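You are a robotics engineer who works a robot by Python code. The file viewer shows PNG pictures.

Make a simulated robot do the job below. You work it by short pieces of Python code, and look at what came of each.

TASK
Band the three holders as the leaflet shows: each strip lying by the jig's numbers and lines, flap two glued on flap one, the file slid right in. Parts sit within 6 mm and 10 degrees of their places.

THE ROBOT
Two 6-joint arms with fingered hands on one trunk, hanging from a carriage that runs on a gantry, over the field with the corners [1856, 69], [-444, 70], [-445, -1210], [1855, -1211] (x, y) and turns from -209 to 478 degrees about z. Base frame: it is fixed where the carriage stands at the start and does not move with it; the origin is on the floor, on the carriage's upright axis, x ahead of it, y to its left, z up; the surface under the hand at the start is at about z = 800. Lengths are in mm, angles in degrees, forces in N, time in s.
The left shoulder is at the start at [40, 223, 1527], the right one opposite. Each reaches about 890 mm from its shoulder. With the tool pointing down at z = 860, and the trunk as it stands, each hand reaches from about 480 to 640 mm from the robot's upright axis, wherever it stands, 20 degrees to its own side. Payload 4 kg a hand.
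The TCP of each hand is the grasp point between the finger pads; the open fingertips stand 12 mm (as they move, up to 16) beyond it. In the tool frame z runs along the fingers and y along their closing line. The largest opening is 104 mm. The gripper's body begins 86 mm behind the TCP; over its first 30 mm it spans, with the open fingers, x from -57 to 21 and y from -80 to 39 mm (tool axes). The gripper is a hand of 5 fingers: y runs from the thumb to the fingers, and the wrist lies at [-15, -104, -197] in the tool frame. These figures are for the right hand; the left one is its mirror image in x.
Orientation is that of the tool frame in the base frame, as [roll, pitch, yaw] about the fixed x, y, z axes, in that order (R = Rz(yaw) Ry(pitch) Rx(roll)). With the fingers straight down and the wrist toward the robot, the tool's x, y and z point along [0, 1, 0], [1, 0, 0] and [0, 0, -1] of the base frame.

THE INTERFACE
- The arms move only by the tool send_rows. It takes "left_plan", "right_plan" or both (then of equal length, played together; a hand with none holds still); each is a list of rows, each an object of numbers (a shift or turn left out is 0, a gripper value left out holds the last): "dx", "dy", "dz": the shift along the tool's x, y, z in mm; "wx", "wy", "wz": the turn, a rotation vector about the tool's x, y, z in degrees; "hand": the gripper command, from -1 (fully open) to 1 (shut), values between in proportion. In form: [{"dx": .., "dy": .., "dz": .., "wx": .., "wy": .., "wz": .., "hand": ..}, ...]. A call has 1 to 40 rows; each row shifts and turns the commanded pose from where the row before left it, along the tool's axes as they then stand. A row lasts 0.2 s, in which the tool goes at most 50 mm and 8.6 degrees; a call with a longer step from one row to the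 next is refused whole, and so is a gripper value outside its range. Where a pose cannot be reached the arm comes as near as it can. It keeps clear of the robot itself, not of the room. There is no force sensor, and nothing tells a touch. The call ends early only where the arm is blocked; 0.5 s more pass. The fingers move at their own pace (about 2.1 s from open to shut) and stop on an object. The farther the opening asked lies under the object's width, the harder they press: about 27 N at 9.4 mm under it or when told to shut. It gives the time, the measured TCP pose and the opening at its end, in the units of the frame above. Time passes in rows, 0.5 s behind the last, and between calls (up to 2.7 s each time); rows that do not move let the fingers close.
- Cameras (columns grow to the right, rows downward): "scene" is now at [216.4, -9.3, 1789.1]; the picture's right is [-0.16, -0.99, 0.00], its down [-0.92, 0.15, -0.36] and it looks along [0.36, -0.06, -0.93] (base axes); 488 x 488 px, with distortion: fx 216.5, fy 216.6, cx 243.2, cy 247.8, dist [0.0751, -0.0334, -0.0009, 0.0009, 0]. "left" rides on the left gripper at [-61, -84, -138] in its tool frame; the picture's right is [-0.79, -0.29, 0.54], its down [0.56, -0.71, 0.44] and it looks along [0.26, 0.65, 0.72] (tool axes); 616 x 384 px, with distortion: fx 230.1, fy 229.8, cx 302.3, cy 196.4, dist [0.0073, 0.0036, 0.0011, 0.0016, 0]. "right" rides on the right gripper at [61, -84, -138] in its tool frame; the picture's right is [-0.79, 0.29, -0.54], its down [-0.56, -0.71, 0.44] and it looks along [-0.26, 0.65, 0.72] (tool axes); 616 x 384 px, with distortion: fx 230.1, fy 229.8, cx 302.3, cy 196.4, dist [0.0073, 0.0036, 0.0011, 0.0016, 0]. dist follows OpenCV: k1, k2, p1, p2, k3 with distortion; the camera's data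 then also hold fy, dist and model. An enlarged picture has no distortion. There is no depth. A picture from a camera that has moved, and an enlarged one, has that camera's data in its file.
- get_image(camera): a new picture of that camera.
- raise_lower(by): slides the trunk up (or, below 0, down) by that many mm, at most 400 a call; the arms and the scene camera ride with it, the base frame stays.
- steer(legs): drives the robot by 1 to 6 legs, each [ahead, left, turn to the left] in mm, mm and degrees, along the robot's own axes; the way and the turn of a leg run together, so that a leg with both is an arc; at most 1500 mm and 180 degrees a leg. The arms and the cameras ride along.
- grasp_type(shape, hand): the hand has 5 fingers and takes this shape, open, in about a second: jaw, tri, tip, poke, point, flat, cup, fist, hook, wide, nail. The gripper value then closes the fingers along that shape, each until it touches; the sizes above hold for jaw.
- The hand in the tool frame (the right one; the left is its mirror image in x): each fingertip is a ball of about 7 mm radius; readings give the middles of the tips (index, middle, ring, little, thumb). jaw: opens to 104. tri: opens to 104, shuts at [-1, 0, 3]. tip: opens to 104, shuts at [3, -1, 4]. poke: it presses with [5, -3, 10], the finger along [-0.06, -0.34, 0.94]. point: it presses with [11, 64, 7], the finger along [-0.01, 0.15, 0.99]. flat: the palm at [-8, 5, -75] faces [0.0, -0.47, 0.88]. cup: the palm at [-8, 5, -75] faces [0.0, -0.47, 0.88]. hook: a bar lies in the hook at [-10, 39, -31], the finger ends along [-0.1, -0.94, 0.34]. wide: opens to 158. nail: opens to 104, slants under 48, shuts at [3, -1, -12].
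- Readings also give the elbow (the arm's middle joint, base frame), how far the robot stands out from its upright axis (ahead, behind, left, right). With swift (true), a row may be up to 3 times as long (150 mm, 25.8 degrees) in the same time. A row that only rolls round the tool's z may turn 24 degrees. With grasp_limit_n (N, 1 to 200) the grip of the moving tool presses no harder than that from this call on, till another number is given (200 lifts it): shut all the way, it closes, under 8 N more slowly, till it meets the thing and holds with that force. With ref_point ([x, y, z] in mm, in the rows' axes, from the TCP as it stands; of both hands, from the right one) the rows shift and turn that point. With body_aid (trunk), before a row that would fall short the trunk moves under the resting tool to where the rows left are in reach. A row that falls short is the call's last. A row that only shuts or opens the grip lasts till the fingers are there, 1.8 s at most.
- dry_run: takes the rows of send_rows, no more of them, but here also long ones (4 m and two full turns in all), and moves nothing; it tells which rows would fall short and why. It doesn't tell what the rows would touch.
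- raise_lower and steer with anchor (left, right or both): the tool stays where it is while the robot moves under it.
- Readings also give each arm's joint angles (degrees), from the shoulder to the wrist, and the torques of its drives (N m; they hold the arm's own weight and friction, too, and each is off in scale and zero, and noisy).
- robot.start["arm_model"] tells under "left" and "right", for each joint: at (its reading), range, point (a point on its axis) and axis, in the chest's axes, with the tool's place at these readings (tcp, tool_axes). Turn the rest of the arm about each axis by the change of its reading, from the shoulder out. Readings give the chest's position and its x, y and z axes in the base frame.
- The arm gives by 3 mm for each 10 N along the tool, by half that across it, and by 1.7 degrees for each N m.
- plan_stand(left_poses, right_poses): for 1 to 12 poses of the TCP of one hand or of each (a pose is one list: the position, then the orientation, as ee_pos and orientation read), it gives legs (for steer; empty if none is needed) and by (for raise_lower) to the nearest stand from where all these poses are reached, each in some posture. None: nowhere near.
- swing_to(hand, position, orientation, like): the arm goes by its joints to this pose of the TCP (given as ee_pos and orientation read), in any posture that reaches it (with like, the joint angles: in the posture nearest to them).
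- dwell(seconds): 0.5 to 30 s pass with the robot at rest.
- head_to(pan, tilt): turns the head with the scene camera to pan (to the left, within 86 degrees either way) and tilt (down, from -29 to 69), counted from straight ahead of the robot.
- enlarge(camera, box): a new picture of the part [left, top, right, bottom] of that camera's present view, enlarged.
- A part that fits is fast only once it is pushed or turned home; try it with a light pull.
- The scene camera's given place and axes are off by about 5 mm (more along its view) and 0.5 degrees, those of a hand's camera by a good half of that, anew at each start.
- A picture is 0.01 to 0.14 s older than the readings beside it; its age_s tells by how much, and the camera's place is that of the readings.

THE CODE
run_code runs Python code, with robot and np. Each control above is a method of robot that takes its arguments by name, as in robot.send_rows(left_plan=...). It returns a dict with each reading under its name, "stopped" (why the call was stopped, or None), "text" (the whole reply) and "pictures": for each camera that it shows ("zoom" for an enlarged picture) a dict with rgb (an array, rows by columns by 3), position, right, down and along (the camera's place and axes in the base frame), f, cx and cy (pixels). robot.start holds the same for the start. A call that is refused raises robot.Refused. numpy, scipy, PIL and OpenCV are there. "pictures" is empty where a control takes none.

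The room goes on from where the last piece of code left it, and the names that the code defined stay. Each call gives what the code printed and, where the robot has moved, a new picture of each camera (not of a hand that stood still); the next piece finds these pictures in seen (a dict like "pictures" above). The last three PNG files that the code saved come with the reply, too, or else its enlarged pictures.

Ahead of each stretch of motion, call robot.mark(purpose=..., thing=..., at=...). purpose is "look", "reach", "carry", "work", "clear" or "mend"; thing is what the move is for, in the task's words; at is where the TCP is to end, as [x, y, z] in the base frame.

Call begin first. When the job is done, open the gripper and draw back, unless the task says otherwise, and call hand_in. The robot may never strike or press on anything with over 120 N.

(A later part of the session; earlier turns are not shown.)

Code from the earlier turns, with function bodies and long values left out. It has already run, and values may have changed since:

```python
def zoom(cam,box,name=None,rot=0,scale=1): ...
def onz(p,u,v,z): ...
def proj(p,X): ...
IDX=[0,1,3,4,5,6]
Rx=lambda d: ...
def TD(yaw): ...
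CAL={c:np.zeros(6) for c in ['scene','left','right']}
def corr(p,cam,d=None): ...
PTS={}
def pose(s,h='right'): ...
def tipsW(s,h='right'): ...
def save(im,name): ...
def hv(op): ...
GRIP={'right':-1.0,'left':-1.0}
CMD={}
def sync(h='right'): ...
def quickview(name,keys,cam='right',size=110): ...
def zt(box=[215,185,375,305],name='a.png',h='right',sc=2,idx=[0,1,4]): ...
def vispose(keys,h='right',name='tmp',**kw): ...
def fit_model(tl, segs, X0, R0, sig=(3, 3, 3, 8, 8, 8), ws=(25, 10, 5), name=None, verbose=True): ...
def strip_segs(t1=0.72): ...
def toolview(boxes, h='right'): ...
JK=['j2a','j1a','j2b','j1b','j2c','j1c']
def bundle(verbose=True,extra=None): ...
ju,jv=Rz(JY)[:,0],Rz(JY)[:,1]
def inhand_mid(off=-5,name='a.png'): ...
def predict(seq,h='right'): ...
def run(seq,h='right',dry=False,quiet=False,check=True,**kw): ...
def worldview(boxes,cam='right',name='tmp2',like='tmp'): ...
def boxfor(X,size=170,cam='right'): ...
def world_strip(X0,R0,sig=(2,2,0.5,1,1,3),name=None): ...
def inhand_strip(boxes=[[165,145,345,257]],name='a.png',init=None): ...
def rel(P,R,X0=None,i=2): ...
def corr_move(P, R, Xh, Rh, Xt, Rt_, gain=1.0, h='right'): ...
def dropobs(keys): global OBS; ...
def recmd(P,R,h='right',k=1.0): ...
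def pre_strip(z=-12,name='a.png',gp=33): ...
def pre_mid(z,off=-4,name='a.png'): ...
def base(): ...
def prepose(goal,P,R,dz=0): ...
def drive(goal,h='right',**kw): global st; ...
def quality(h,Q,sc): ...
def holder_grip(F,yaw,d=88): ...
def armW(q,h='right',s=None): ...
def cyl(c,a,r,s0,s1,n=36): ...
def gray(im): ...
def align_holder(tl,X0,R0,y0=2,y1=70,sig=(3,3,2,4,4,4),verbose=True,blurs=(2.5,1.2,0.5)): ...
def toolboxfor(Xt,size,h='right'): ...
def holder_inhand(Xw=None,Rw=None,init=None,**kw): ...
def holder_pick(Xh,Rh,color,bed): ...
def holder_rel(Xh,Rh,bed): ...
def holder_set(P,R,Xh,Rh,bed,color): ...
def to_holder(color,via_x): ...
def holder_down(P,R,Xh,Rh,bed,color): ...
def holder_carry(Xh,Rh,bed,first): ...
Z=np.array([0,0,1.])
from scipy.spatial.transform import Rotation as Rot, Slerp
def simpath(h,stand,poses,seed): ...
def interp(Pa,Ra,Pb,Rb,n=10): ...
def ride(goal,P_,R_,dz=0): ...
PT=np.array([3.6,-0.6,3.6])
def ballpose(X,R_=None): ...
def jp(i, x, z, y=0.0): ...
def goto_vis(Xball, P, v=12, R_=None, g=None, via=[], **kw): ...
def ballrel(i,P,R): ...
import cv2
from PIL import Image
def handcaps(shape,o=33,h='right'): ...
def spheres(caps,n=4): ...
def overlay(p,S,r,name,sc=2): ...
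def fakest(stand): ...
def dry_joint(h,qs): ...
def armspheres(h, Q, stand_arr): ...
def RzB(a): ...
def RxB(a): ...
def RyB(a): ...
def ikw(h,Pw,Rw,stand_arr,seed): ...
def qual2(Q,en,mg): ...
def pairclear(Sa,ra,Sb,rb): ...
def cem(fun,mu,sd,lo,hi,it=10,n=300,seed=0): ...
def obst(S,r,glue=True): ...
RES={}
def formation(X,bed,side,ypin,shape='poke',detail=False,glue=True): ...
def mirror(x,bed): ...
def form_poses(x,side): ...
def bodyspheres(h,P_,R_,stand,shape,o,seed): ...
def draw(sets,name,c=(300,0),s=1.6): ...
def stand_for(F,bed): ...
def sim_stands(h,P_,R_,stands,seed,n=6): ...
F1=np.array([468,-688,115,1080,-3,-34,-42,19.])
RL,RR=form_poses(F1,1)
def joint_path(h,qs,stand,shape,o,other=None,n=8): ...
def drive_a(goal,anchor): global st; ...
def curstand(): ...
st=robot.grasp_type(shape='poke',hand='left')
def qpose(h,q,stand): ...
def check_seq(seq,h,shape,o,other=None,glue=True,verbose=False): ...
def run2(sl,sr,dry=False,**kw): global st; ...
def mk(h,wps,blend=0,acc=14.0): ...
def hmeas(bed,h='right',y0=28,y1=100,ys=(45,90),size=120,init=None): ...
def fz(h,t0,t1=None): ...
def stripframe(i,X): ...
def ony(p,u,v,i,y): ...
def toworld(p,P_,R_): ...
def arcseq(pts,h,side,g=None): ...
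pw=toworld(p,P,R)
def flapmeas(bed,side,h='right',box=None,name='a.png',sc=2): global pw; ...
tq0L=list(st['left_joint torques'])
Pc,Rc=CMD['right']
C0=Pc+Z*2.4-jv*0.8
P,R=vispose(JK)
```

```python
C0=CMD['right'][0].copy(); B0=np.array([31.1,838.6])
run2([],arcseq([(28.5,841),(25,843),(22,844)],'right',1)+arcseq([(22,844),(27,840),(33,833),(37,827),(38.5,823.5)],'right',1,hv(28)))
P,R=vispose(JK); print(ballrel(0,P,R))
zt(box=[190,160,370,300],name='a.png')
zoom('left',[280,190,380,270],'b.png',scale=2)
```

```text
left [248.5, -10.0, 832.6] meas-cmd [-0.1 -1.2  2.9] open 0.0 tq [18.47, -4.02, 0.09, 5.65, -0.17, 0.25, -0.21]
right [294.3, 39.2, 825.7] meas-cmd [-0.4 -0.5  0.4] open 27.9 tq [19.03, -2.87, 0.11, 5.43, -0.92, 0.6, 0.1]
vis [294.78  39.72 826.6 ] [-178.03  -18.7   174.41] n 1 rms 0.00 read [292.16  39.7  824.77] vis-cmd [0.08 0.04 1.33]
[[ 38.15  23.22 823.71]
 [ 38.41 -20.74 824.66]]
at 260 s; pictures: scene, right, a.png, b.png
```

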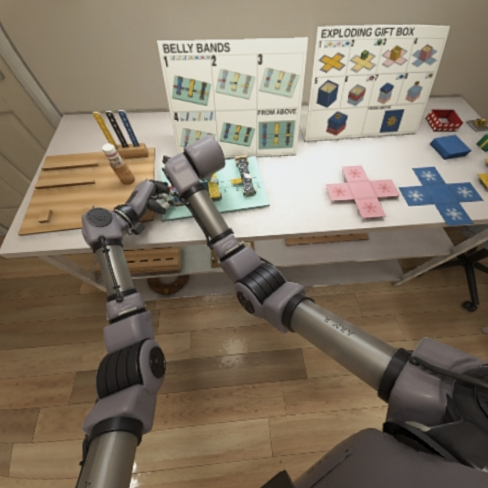

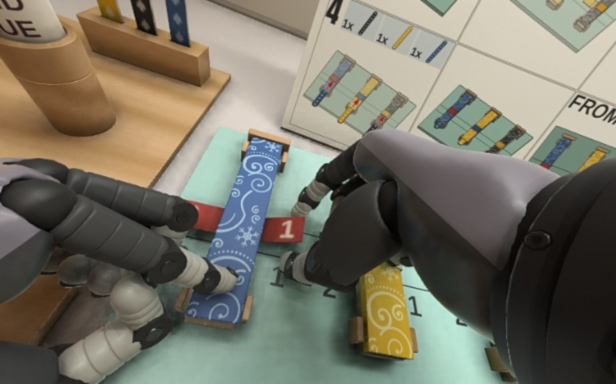

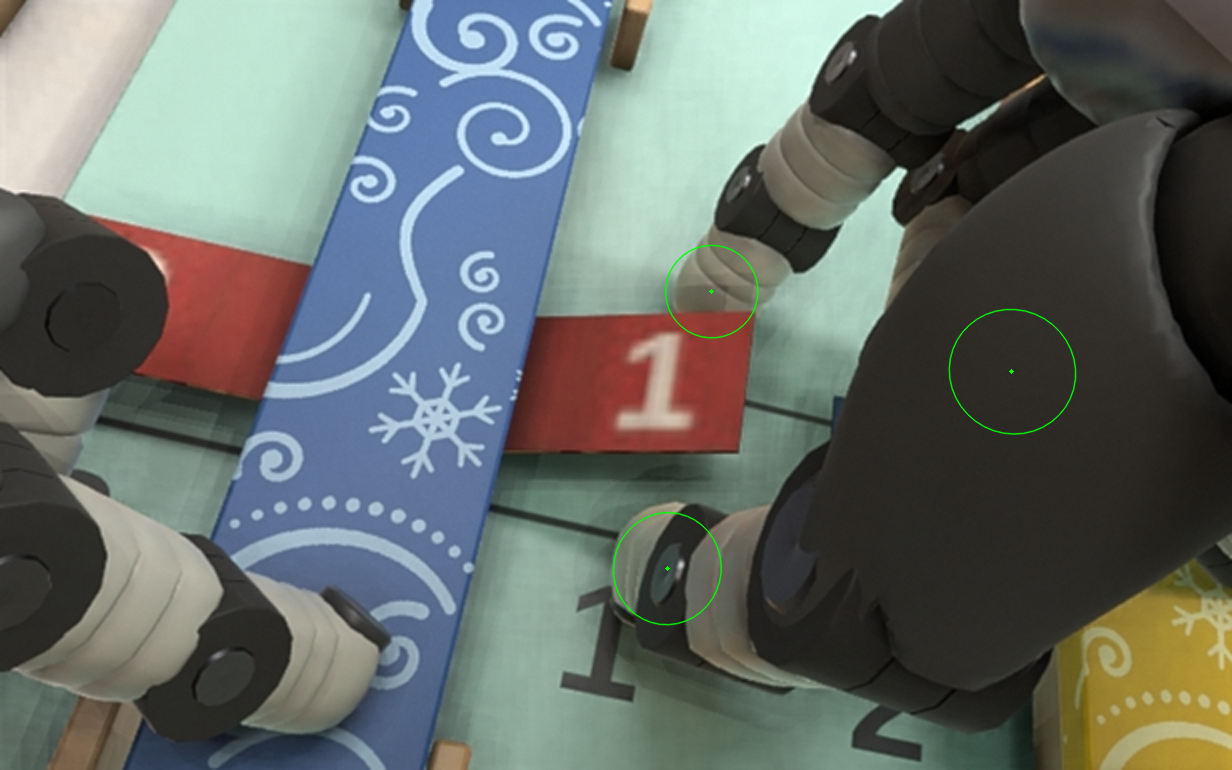

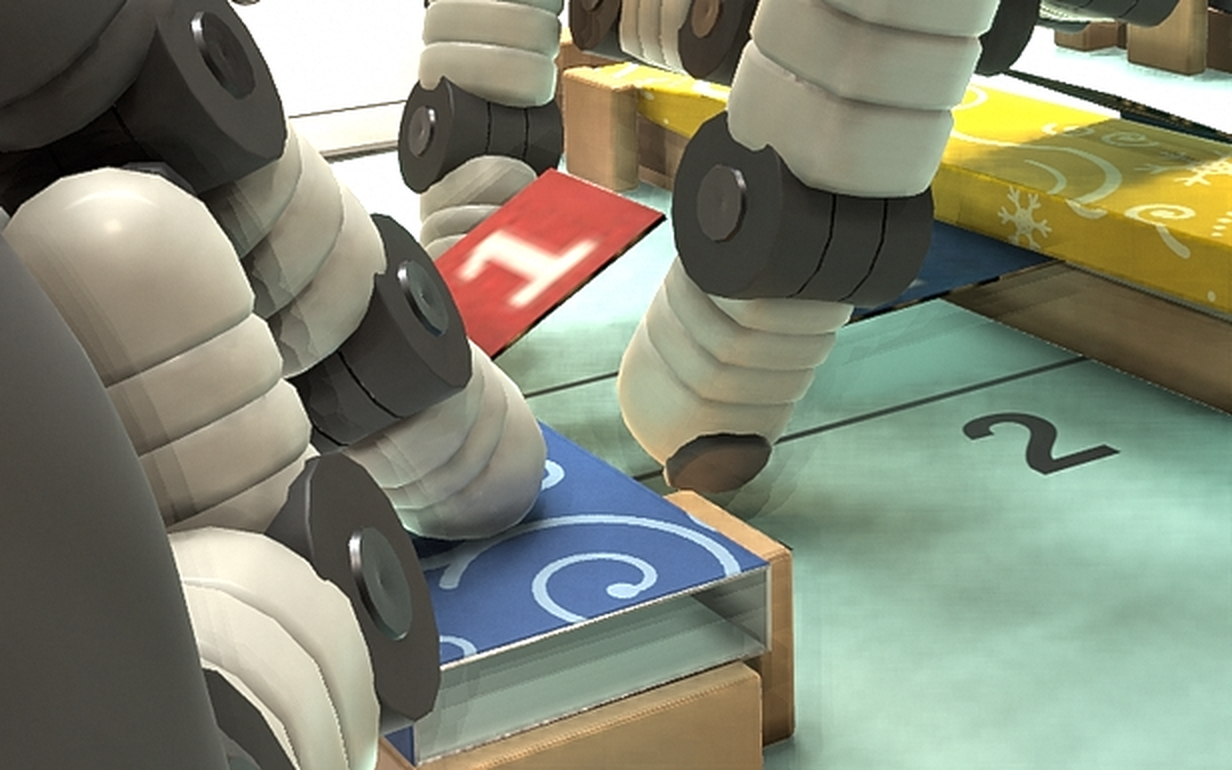

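```python
C0=CMD['right'][0].copy(); B0=np.array([38.3,824.0]); R0f=CMD['right'][1].copy()
def arcseq2(pts,side,R0_,g):
    out=[]
    for x,z,a in pts:
        Rn=R0_@Rx(a); pt=PT*np.array([side,1,1])
        out.append((C0+ju*side*(x-B0[0])+Z*(z-B0[1])+R0_@pt-Rn@pt,Rn,g))
    return out
seq=arcseq2([(38.3,825,0),(38,827,0),(37,830,0)],1,R0f,hv(14))
seq+=arcseq2([(35.5,833,0),(33.5,836,1),(31,838.5,2),(28,840.3,3.5),(24.5,841.3,5),(21,841.6,6.5),(17.5,841.6,8),(14.8,841.3,9)],1,R0f,hv(2))
sl=mk('left',[dict(p=CMD['left'][0]-Z*1.5,v=3)])
run2(sl,seq+arcseq2([(14,831,9)],1,R0f,hv(2)),dry=True)
run2(sl,seq,grasp_limit_n=2.2)
print(fz('left',tq0L)[1], st['right_joint angles'])
P,R=vispose(JK); print(ballrel(0,P,R))
flapmeas(0,1,box=[240,195,330,290],name='a.png')
```

```text
every row is in reach
left [247.0, -10.0, 831.8] meas-cmd [-1.6 -1.2  3.6] open 0.0 tq [17.6, -3.74, 0.03, 4.89, -0.47, 0.04, -0.3]
right [269.7, 37.2, 843.4] meas-cmd [-1.6 -0.8  1. ] open 0.1 tq [19.54, -3.3, 0.14, 5.94, -0.9, 0.52, 0.12]
[5.  4.4 nan 7.2 5.8 5.3 9.9] [58.9, -12.8, 0.0, 55.5, -10.4, -83.3, 42.4]
vis [273.23  37.62 842.54] [-169.37  -18.52  174.25] n 3 rms 0.03 read [269.09  37.93 841.62] vis-cmd [ 1.92 -0.4   0.12]
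[[ 16.34   2.57 841.15]
 [ 19.16  -8.04 840.73]]
at 264 s; pictures: scene, right, a.png
```

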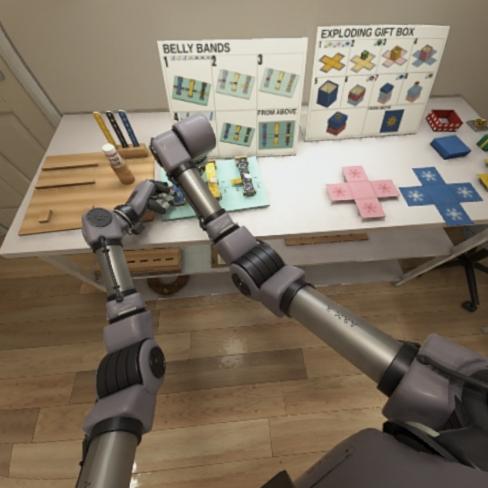

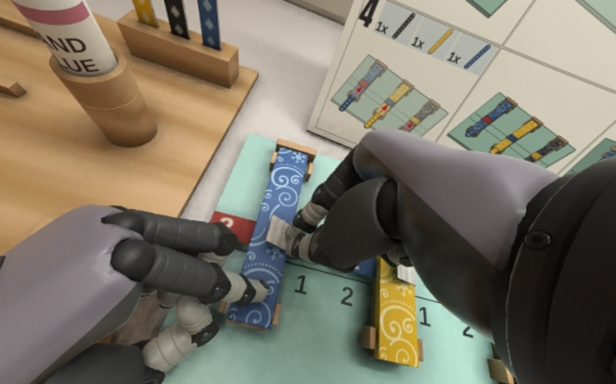

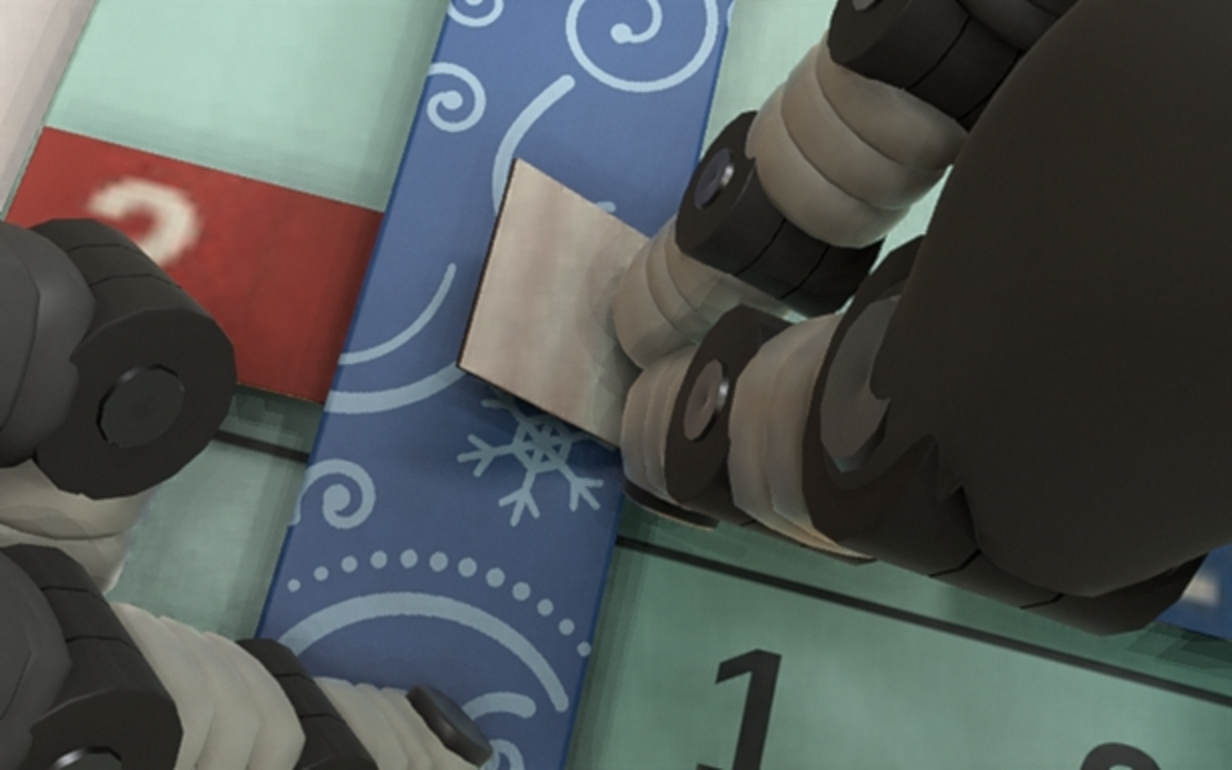

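```python
for nm,(u,v),ys in (('end near',(459,366),(-9,-10)),('end far',(516,158),(12,11)),('near edge',(620,448),(-9,-10))):
    print(nm,[ony(pw,u/2,v/2,0,y).round(1).tolist() for y in ys])
print('left wing',[stripframe(0,onz(pw,u/2,v/2,822.4)).round(1).tolist() for u,v in ((45,127),(385,212),(325,402))])
print('holder top edges',[stripframe(0,onz(pw,u/2,v/2,830.2)).round(1).tolist() for u,v in ((328,402),(388,212),(615,530),(720,50))])
tqR0=list(st['right_joint torques'])
C0=C0+jv*1.5
run2([],arcseq2([(12.3,839,10),(11,835.5,10),(10.3,832,10)]+[(10.3,831,10)]*7,1,R0f,hv(2)))
print(fz('left',tq0L)[1],fz('right',tqR0)[1])
P,R=vispose(JK); print(ballrel(0,P,R))
flapmeas(0,1,box=[240,195,330,290],name='a.png')
run2([],arcseq2([(11,838,10),(16,848,10),(24,858,10)],1,R0f,hv(2)))
P,R=vispose(JK); print(ballrel(0,P,R))
flapmeas(0,1,box=[235,205,325,290],name='b.png')
```

```text
end near [[-3.0, -9.0, 842.4], [-2.9, -10.0, 845.7]]
end far [[-3.5, 12.0, 843.1], [-3.5, 11.0, 845.4]]
near edge [[14.1, -9.0, 830.5], [13.8, -10.0, 834.0]]
left wing [[-51.2, 9.9, 822.4], [-15.4, 11.0, 822.4], [-15.0, -10.0, 822.4]]
holder top edges [[-14.1, -12.0, 830.2], [-14.5, 8.1, 830.2], [15.5, -16.7, 830.2], [14.1, 36.5, 830.2]]
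left [248.4, -8.9, 832.1] meas-cmd [-0.2 -0.1  3.9] open 0.0 tq [17.64, -3.84, -0.14, 5.48, -0.35, 0.19, -0.3]
right [268.2, 43.4, 840.5] meas-cmd [1.5 4.3 8.4] open 0.1 tq [13.58, -4.79, 0.31, 1.73, 0.16, -0.15, 0.07]
[5.  3.9 nan 5.8 5.  3.6 9.6] [  8.5 -31.7   nan  10.7  30.8   6.6   nan]
vis [270.35  42.88 839.46] [-168.36  -18.74  174.28] n 4 rms 0.03 read [267.17  41.57 838.85] vis-cmd [3.66 3.74 7.37]
[[ 13.4    5.46 838.24]
 [ 17.56  -3.41 838.21]]
left [247.1, -10.6, 832.4] meas-cmd [-1.5 -1.8  4.2] open 0.0 tq [17.99, -3.46, -0.17, 5.27, -0.37, 0.24, -0.28]
right [279.9, 40.8, 862.1] meas-cmd [-0.4  0.4  3. ] open 0.1 tq [20.85, -2.02, 0.25, 5.25, -0.84, 0.48, 0.13]
vis [281.94  41.13 860.93] [-168.03  -18.68  174.24] n 4 rms 0.06 read [279.06  40.17 861.16] vis-cmd [1.61 0.69 1.84]
[[ 23.49   5.44 858.14]
 [ 28.95  -3.61 858.56]]
at 270 s; pictures: scene, right, a.png, b.png
```

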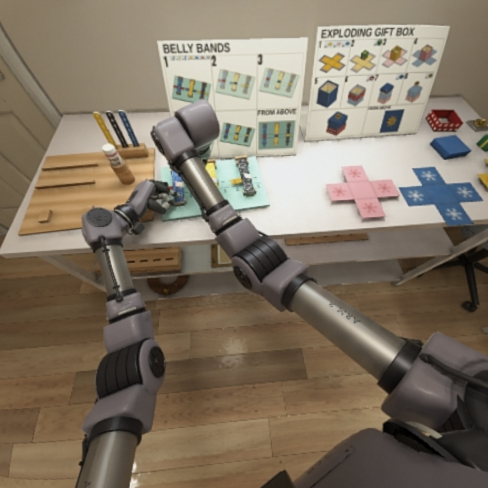

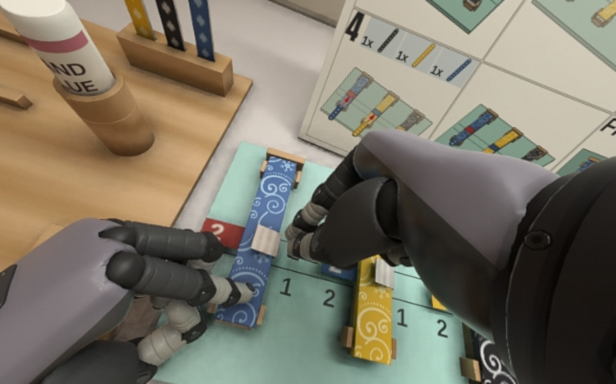

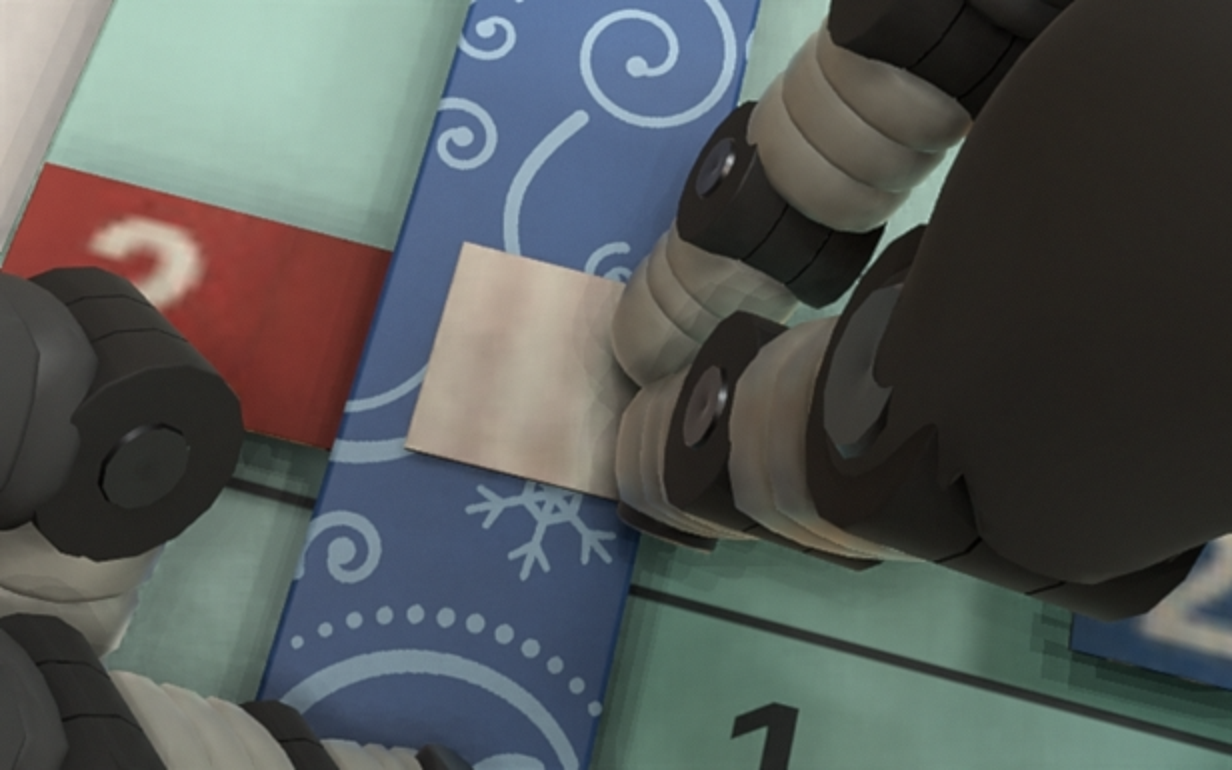

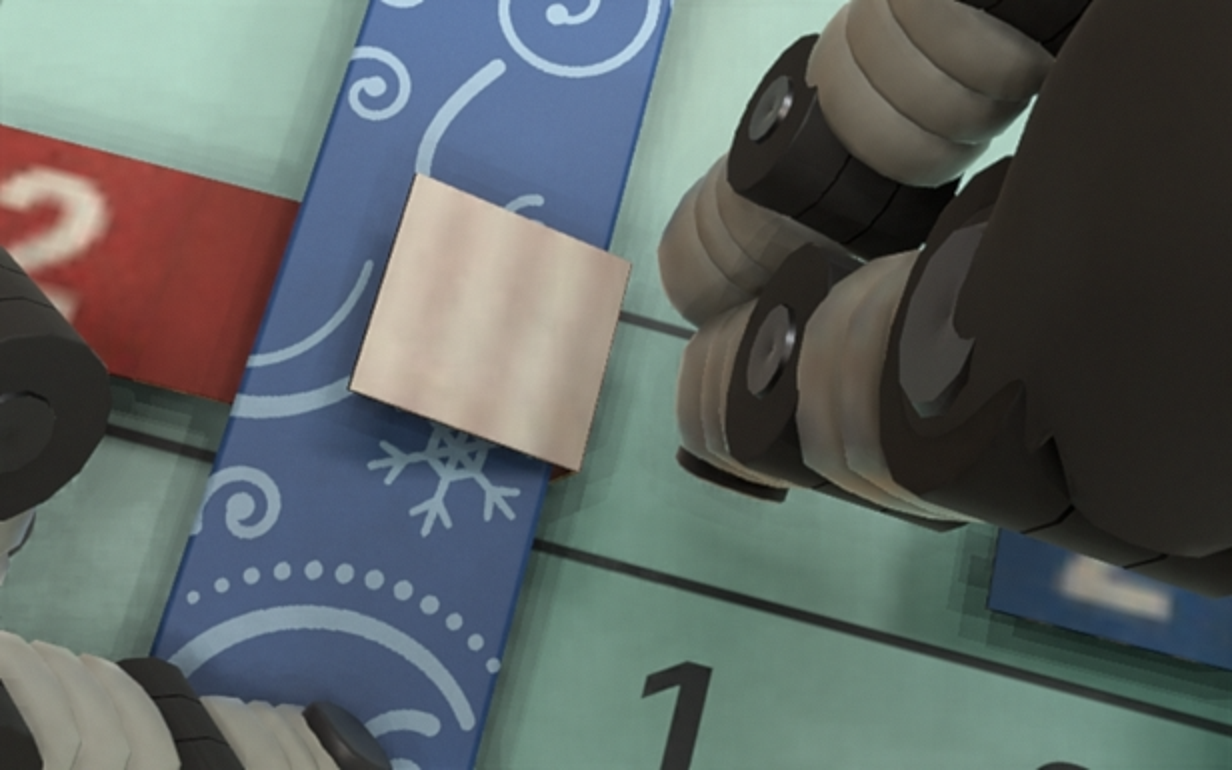

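```python
for nm,(u,v),ys in (('end near',(350,388),(-9,-10)),('end far',(416,173),(12,11)),('B near',(579,472),(-9,-10)),('B far',(631,264),(12,11))):
    print(nm,[ony(pw,u/2,v/2,0,y).round(1).tolist() for y in ys])
zoom('right',[0,0,200,170],'a.png',scale=1.6)
zoom('scene',[85,125,155,195],'b.png',scale=2)
zoom('left',[10,95,190,205],'c.png',scale=1.6)
```

```text
end near [[-4.5, -9.0, 836.2], [-4.1, -10.0, 840.5]]
end far [[-5.0, 12.0, 837.2], [-4.7, 11.0, 840.1]]
B near [[18.0, -9.0, 828.0], [17.8, -10.0, 832.4]]
B far [[17.4, 12.0, 828.5], [17.3, 11.0, 831.5]]
at 273 s; pictures: a.png, b.png, c.png
```

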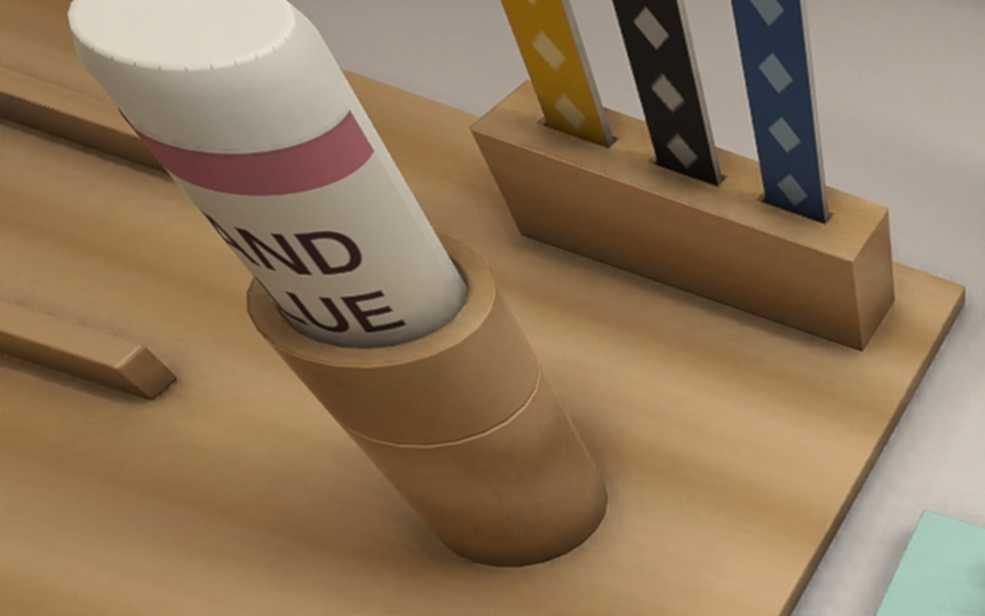

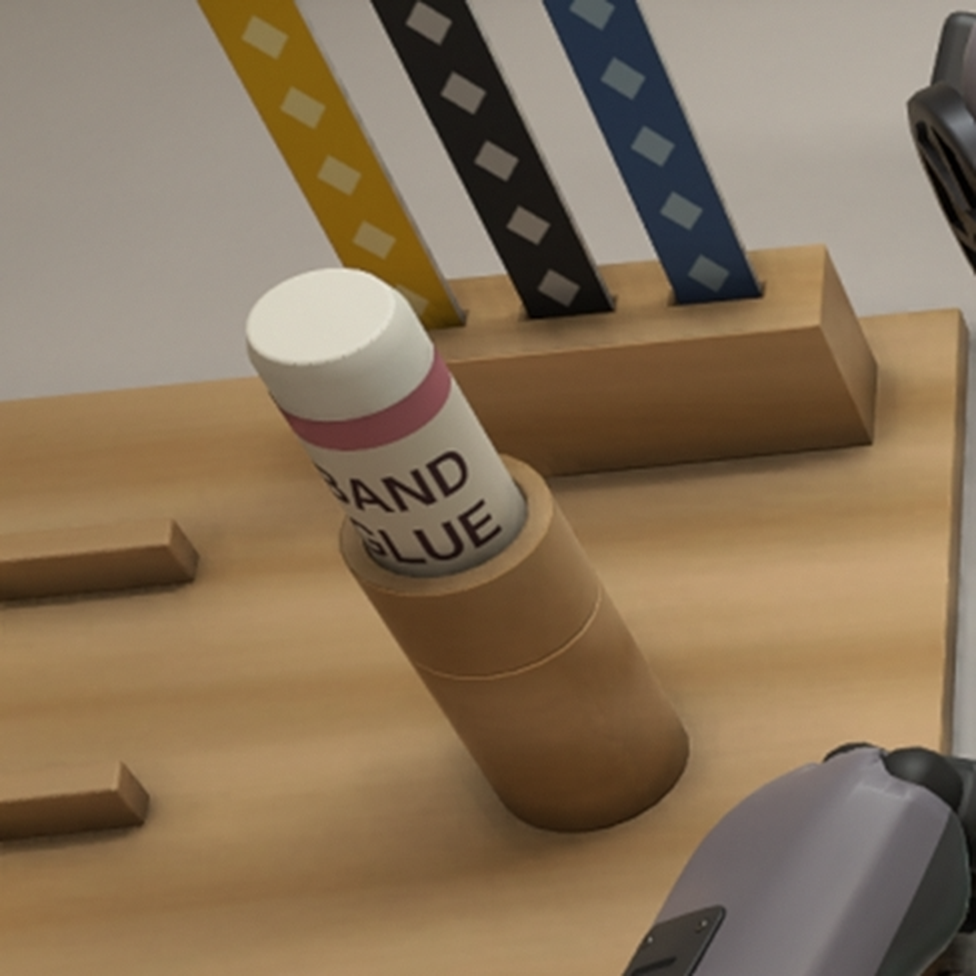

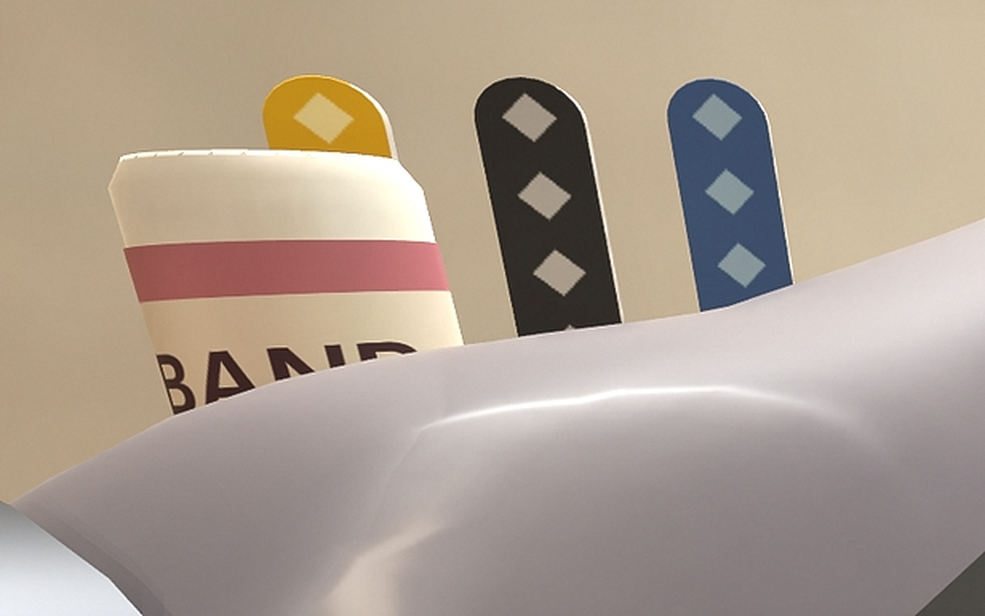

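```python
JS=np.array([-2.7,-0.9,0])   # the jig's slide since its frame was measured
def circ(p,c,r,z,im,sc,col=(0,255,0)):
    a=np.linspace(0,2*np.pi,90); pts=np.array([np.ravel(proj(p,np.array([c[0]+r*np.cos(t),c[1]+r*np.sin(t),z]))) for t in a])
    cv2.polylines(im,[(pts[:,:2]*sc*16).astype(np.int32)],True,col,1,cv2.LINE_AA,4)
def up(p,sc): return cv2.resize(np.array(p['rgb']),None,fx=sc,fy=sc,interpolation=cv2.INTER_CUBIC).copy()
pr=toworld(toolview([[0,0,200,170]])[0],P+JS,R)
psn=robot.enlarge(camera='scene',box=[85,125,155,195])['pictures']['zoom']
def fitcirc(p,uv,z=None,r=None,x0=(82.7,92.3,870,20)):
    def res(x):
        zz=x[2] if z is None else z; rr=x[3] if r is None else r
        return [np.hypot(*(onz(p,u,v,zz)[:2]-x[:2]))-rr for u,v in uv]+[(x[2]-x0[2])*1e-3,(x[3]-x0[3])*1e-3]
    from scipy.optimize import least_squares
    s=least_squares(res,x0); return s.x.round(1),np.round(s.fun[:-2],2)
print('base',fitcirc(pr,np.array([(445,545),(480,562),(520,566),(560,557),(592,535),(607,503)])/1.6,z=809))
print('rim outer',fitcirc(pr,np.array([(249,295),(262,330),(300,356),(365,367),(430,355),(480,325),(496,290),(480,257),(445,237)])/1.6,z=868))
for z in (860,865,870,875): print(z,fitcirc(pr,np.array([(249,295),(262,330),(300,356),(365,367),(430,355),(480,325),(496,290),(480,257),(445,237)])/1.6,z=z)[0], fitcirc(pr,np.array([(290,322),(320,341),(365,348),(420,338),(456,313),(468,285),(458,262)])/1.6,z=z)[0])
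for z in (920,925,930): print(z,fitcirc(pr,np.array([(73,12),(90,42),(130,63),(185,70),(240,62),(280,42),(295,15)])/1.6,z=z)[0])
for z in (845,850,855): print(z,fitcirc(pr,np.array([(350,430),(390,444),(440,446),(490,428),(525,402),(541,372)])/1.6,z=z)[0])
```

```text
base (array([ 82.5,  91.3, 870. ,  21.7]), array([ 0.22, -0.31, -0.08,  0.22,  0.09, -0.13]))
rim outer (array([ 70.1,  99. , 870. ,  23.3]), array([ 0.3 , -0.28, -0.09,  0.15, -0.08,  0.01,  0.11,  0.03, -0.16]))
860 [ 60.5 104.9 870.   24.4] [1425.8 -455.4  870.  1467. ]
865 [ 66.5 101.2 870.   23.7] [ 65.7 101.7 870.   18.5]
870 [ 72.5  97.6 870.   23. ] [ 71.7  98.  870.   17.9]
875 [ 78.5  93.9 870.   22.3] [ 77.8  94.4 870.   17.4]
920 [ 65.6 101.8 870.   15.2]
925 [ 74.7  96.3 870.   14.5]
930 [ 83.7  90.7 870.   13.8]
845 [ 70.3  98.5 870.   23.8]
850 [ 75.6  95.3 870.   23.2]
855 [ 80.8  92.1 870.   22.5]
at 275 s; pictures: 1142_zoom.png, 1143_zoom.png
```

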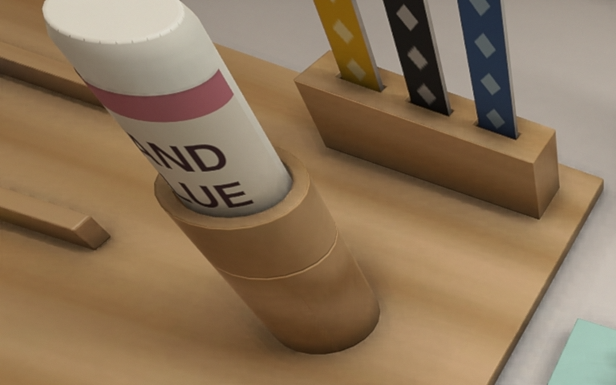

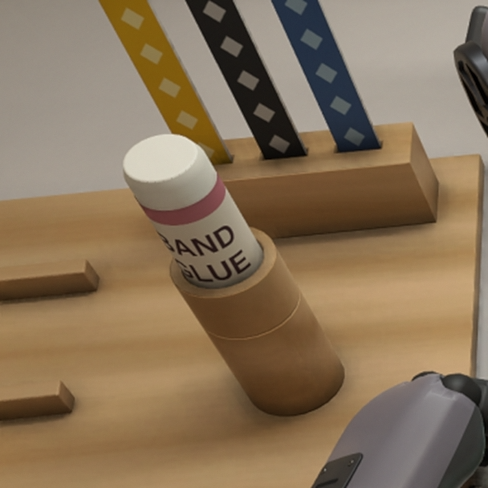

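```python
GLUE=np.array([82.5,91.6])
def glue_q(stand,psi_g,psi_b,verbose=False):
    ps_=[(np.r_[GLUE,905],TD(psi_g)),(np.r_[GLUE,992],TD(psi_g))]+[(jp(i,4,z),TD(psi_b[i])) for i in range(3) for z in (925,950)]
    Q,en,mg=ikw('left',np.array([p for p,_ in ps_]),np.array([r for _,r in ps_]),np.repeat(np.array([stand],float),len(ps_),0),[50,10,0,60,0,-85,0])
    q=qual2(Q,en,mg)
    if verbose: print(np.c_[Q[:,IDX],q].round())
    return q
for z in (1120,1160,1200):
    f=lambda X:formation(X,0,1,-49)
    x0=F1.copy(); x0[3]=z
    s,x=cem(f,x0,[40,25,6,0.01,8,5,6,3],[-300,-900,30,z-1,-130,-60,-50,0],[900,-420,130,z+1,10,20,50,40],it=12,n=200)
    xm=mirror(x,0); RES['m',z]=xm
    Sg=stand_for(xm,2)
    best=max(((glue_q(Sg,a,(b_,b_,b_))[:2].min(),a) for a in range(-30,50,10) for b_ in (0,)))
    bb=[max((glue_q(Sg,0,(b_,)*3)[2+2*i:4+2*i].min(),b_) for b_ in range(-60,30,10)) for i in range(3)]
    print(z,round(s,1),x.round(),xm.round(),Sg.round(),best,bb)
```

```text
1120 10.8 [ 449. -699.  113. 1120.   -4.  -36.  -40.   19.] [ 197. -723.   78. 1120.   15.  -36.   40.   19.] [ 416. -702.   78. 1120.] (np.float64(8.634901102119002), 10) [(np.float64(11.300025112113289), 10), (np.float64(17.34359837340172), 0), (np.float64(5.012307517586457), -20)]
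1160 10.2 [ 370. -707.  106. 1160.  -10.  -38.  -39.   20.] [ 276. -716.   84. 1160.   20.  -38.   39.   20.] [ 495. -696.   84. 1160.] (np.float64(-13.660838417050481), 20) [(np.float64(18.349804883353272), 10), (np.float64(21.425597872850446), -10), (np.float64(6.987937373253857), -20)]
1200 8.6 [ 352. -702.  105. 1200.   -2.  -37.  -45.   20.] [ 293. -708.   86. 1200.   13.  -37.   45.   20.] [ 512. -687.   86. 1200.] (np.float64(-21.556934326649568), 20) [(np.float64(22.501445766109526), 10), (np.float64(21.53752066919249), -10), (np.float64(7.981658172536747), -20)]
at 275 s; pictures: none, as the robot has not moved
```

```python
F2=np.array([197,-723,78,1125,15,-36,40,19.]); SG=stand_for(F2,2); print(SG)
glue_q(SG,10,(5,-10,-25),True)
d=formation(F2[None],0,-1,-49,'poke',True); print({k:np.round(v).tolist() for k,v in d.items()})
# right hand riding along
for t in np.linspace(0,1,5):
    b=base(); g=b+(SG[:3]-b)*t
    Pa,Ra=ride(g,*CMD['right'],45); S,r=spheres(handcaps('tip',2,'right'),3); Sw=Pa+S@Ra.T
    print(g.round(),Pa.round(),obst(Sw[None],r).min().round(),(Sw[:,1]+r).max().round())
PLa=CMD['left'][0]+Z*(25+45)
print(sim_stands('left',PLa,RL,[list(base())+[1125],SG],st['left_joint angles'],n=7).round())
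```

```text
[ 416.01 -702.16   78.   1125.  ]
[[ 60.  19.  54.   5. -79.   9.  10.]
 [ 70.  19.  52.   3. -86.   7.   8.]
 [ 53.   1.  76.  -9. -93.  13.  15.]
 [ 56.   1.  76.  -9. -96.  12.  12.]
 [ 58.  -8.  67.  -9. -88.   5.  20.]
 [ 60.  -8.  67.  -9. -90.   5.  18.]
 [ 66. -15.  48.  -5. -78.  -2.   4.]
 [ 69. -15.  48.  -5. -81.  -2.   4.]]
{'qpin': [10.0], 'qfold': [10.0], 'clear': [15.0], 'obst': [21.0], 'obfing': [10.0], 'QL': [[46.0, -13.0, 0.0, 54.0, 62.0, -54.0, -38.0]], 'QR': [[[49.0, -13.0, 0.0, 60.0, -16.0, -71.0, 41.0]], [[52.0, -15.0, 0.0, 58.0, -18.0, -73.0, 42.0]], [[53.0, -16.0, 0.0, 54.0, -20.0, -70.0, 45.0]]]}
[ 469. -688.  115.] [280.  40. 904.] 62.0 96.0
[ 456. -692.  106.] [386.  58. 904.] 62.0 110.0
[ 443. -695.   96.] [494.  56. 904.] 62.0 104.0
[ 429. -699.   87.] [600.  34. 904.] 88.0 77.0
[ 416. -702.   78.] [702.  -6. 904.] 88.0 31.0
[[ 460. -691.  109. 1125.   44.   -9.   70.   55.  -60.  -21.   19.  124.]
 [ 452. -693.  103. 1125.   39.   -3.   79.   55.  -59.  -15.   28.  123.]
 [ 443. -695.   96. 1125.   35.    3.   86.   56.  -57.   -9.   38.  121.]
 [ 434. -698.   90. 1125.   30.   11.   93.   56.  -54.   -3.   42.  120.]
 [ 425. -700.   84. 1125.   24.   19.   99.   57.  -49.    4.   36.  117.]
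 [ 416. -702.   78. 1125.   17.   29.  104.   57.  -41.   13.   29.  114.]]
at 275 s; pictures: none, as the robot has not moved
```

```python
robot.mark(purpose='clear',thing='blue holder',at=[float(v) for v in (CMD['left'][0]+Z*65).round()])
run(mk('left',[dict(p=CMD['left'][0]+Z*30,v=15)]),'left',check=False,quiet=True)
st=robot.raise_lower(by=1115-st['chest position'][2]); sync('left'); sync('right')
robot.mark(purpose='reach',thing='glue',at=[82,92,970])
SG=np.array([416,-696,78,1115.])
drive_a(tuple(SG[:3]),'left')
st=robot.grasp_type(shape='tri',hand='left'); sync('left'); GRIP['left']=-1
print(curstand(),st['left_ee_pos'],st['left_joint angles'],st['left_fingertips'],st['left_opening'])
```

```text
base [ 416.1 -694.9   78.2] None [697.9, -0.9, 894.0] [61.2, -11.5, 0.0, 55.5, -8.0, -86.3, 41.6]
[ 412.7 -694.8   78.2 1111.9] [245.6, -10.5, 891.1] [16.1, 29.3, 0.0, 106.4, 54.7, -41.7, 15.1] [[-10.5, 52.6, 5.0], [9.8, 55.7, 4.2], [26.0, -7.5, -54.7], [41.9, -9.9, -62.3], [0.6, -55.6, 2.8]] 97.4
at 285 s; pictures: scene, right, left
```

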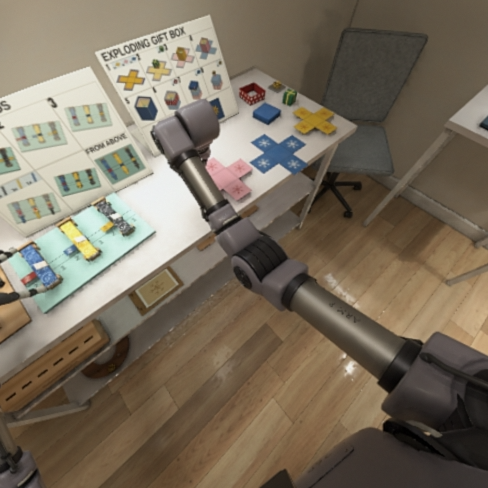

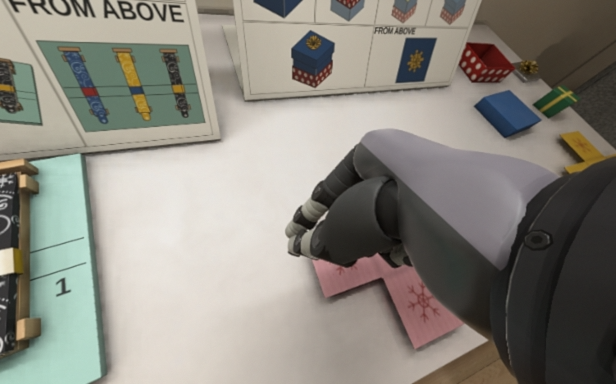

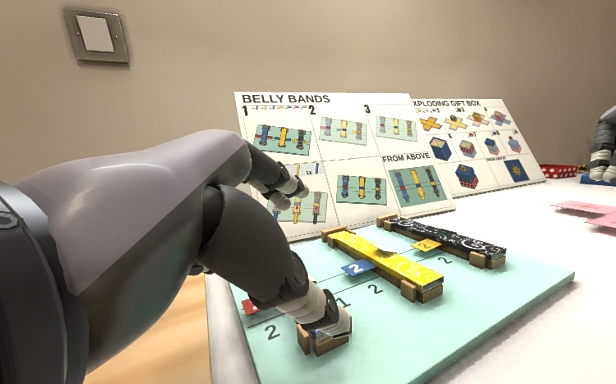

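```python
robot.mark(purpose='look',thing='glue',at=[float(v) for v in st['left_ee_pos']])
st=robot.head_to(pan=20,tilt=40)
print(CAL)
print({k:np.round(PTS[k],1) if not isinstance(PTS[k],dict) else PTS[k] for k in JK})
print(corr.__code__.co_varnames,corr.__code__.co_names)
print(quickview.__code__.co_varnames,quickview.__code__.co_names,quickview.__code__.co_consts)
try:
    P,R=vispose(JK,'left')
except Exception as e:
    import traceback; traceback.print_exc()
```

```text
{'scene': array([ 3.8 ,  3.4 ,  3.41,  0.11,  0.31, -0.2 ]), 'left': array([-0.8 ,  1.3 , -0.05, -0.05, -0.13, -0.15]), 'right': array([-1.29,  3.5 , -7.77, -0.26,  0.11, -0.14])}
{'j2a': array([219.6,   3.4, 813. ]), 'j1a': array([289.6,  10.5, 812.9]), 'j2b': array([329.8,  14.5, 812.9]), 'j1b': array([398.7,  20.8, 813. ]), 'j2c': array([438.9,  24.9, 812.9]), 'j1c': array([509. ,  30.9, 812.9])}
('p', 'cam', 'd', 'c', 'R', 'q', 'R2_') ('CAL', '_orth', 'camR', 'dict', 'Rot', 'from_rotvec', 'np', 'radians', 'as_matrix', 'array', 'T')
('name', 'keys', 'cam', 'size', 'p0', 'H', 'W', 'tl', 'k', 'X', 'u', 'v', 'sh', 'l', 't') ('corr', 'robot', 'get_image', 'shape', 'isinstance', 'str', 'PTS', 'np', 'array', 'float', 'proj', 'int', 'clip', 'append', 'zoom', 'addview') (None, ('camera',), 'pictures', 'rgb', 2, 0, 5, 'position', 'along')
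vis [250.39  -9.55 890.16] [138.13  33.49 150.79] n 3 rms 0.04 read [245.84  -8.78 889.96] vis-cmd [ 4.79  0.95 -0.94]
at 287 s; pictures: scene, left, 1154_zoom.png, 1155_zoom.png, 1156_zoom.png
```

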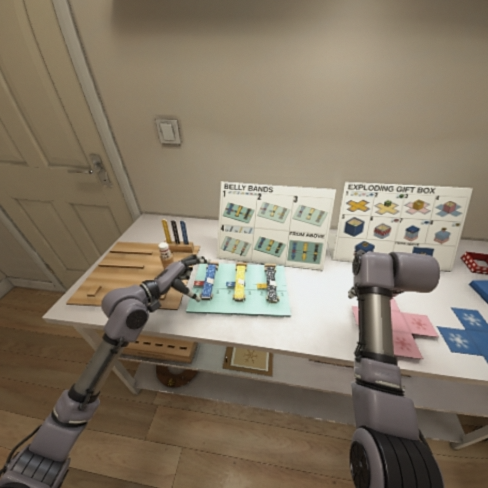

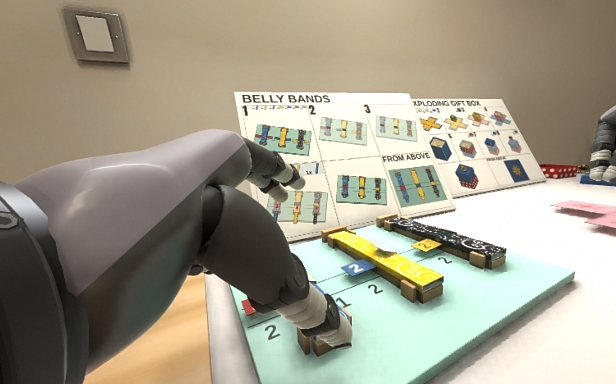

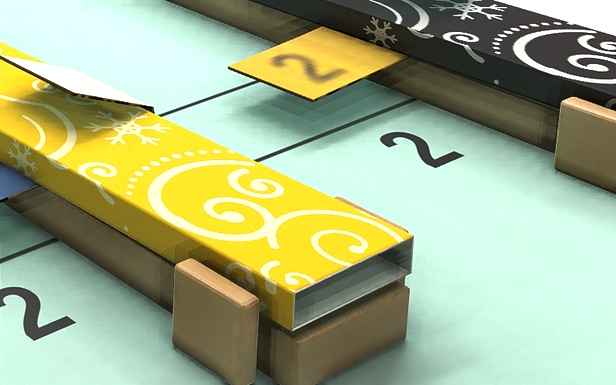

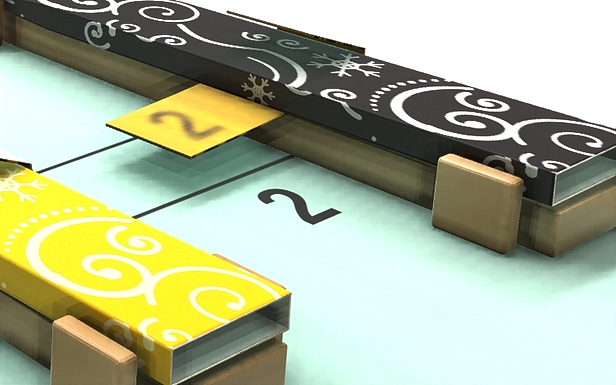

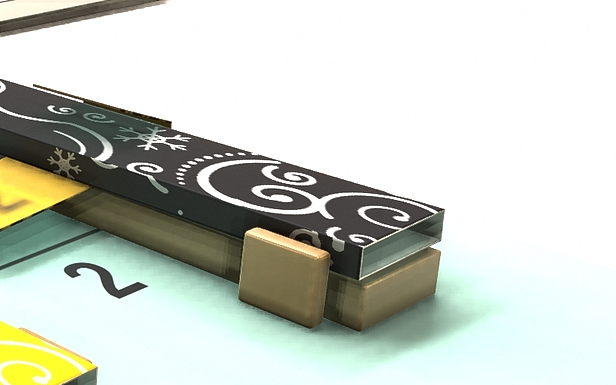

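```python
LOGL=[(P.copy(),R.copy(),np.array(st['left_ee_pos']),pose(st,'left')[1])]
_hc=handcaps
def handcaps(shape,o=33,h='right'):
    if shape!='tri': return _hc(shape,o,h)
    A,B,r=_hc('tip',o,'right'); y=o/2+7
    A=np.vstack([A,[(-10,29,-78),(-10,y+16,-38),(-10,y+8,-13)]]);B=np.vstack([B,[(-10,y+16,-38),(-10,y+8,-13),(-10,y,4)]]);r=np.r_[r,12,10,7.5]
    if h=='left': A[:,0]*=-1;B[:,0]*=-1
    return A,B,r
Rg=TD(8); Pg=np.r_[GLUE,905.]
s_=Slerp([0,1],Rot.from_matrix([CMD['left'][1],Rg]))
wps=[dict(p=np.array([205,25,965.]),R=s_(0.6).as_matrix(),g=hv(70),v=35,w=8),dict(p=Pg+Z*55,R=Rg,g=hv(52),v=35,w=8)]
seq=mk('left',wps,40); o=check_seq(seq,'left','tri',70,verbose=True)
robot.mark(purpose='reach',thing='glue',at=[float(v) for v in Pg.round()])
if o[:,-3].min()>3 and o[:,-2].min()>8:
    run(seq,'left')
    zt(box=[200,120,440,384],name='a.png',h='left')
```

```text
[[241.  -7. 899.  18.  29. 107.  50. -46.  19.  28.  35. 999.]
 [234.  -0. 913.  23.  28. 107.  43. -56.  23.  28.  51. 999.]
 [224.   8. 930.  29.  25. 106.  36. -68.  24.  29.  72. 999.]
 [215.  16. 947.  36.  22. 103.  30. -80.  24.  28.  77. 999.]
 [200.  27. 959.  43.  19.  98.  23. -88.  21.  20.  76. 999.]
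 [176.  41. 964.  48.  19.  91.  19. -91.  18.  17.  65. 999.]
 [146.  57. 963.  53.  19.  82.  15. -91.  14.  17.  38. 999.]
 [116.  73. 961.  59.  20.  71.  11. -90.  10.  18.  23. 999.]
 [ 93.  86. 960.  63.  19.  62.   7. -88.   7.  18.  23. 999.]
 [ 82.  92. 960.  66.  19.  57.   5. -87.   6.  13.  26. 999.]]
min qual 13 obst 23 other 999
stopped: None | t 289.3 | pos [78.1, 89.8, 961.8] ori [-179.9, 0.1, -172.0] open 52.4 tri
   q [66.1, 19.8, 0.0, 56.8, 5.4, -87.1, 5.8] chest [412.7, -694.9, 1111.9] tips [[-7.9, 32.9, 4.2], [10.1, 31.9, 3.8], [26.0, -7.5, -54.7], [41.9, -9.9, -62.3], [-0.2, -35.6, 2.5]]
   rows 10 meas-cmd [-4.4 -1.8  1.8] rot [-0.09 -0.11 -0.  ]
at 289 s; pictures: scene, left, a.png
```

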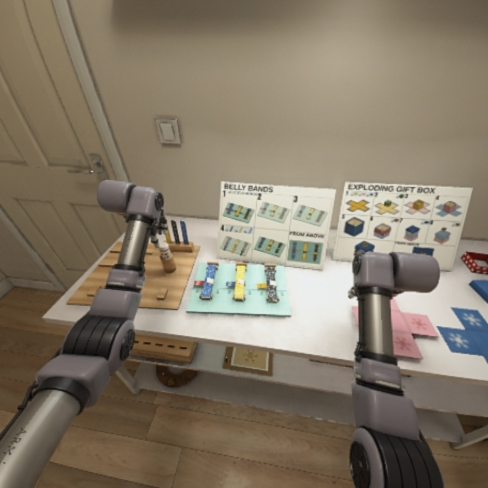

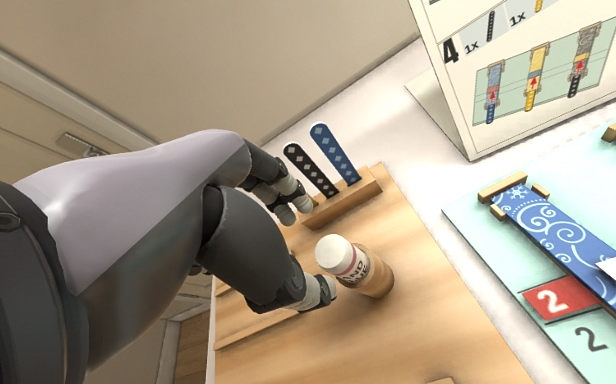

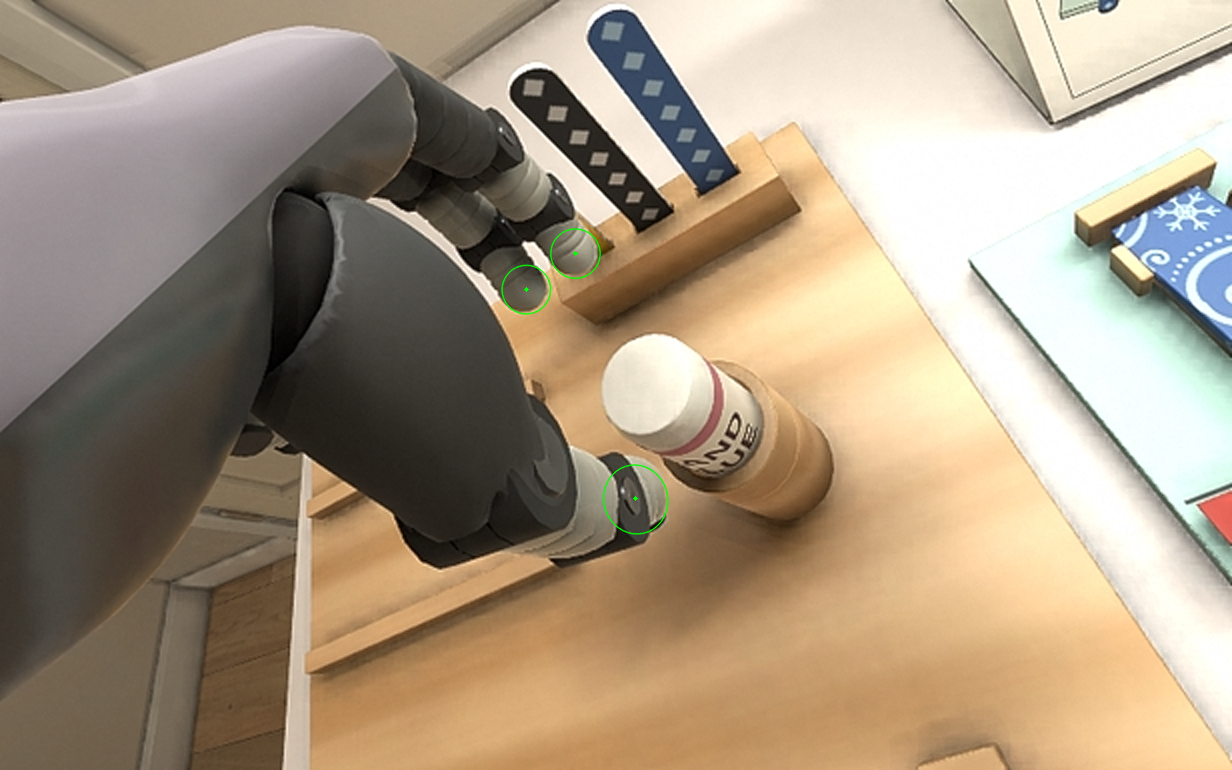

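```python
P,R=pose(st,'left')
pl=toworld(toolview([[290,215,410,305]],'left')[0],P,R)
im=up(pl,2)
for r_,z_ in ((14,929.3),(15.5,926),(22,878.5),(17,878.5),(22,809)): circ(pl,GLUE,r_,z_,im,2)
Image.fromarray(im).save('a.png'); print(pl['rgb'].shape)
```

```text
(385, 616, 3)
at 291 s; pictures: a.png
```

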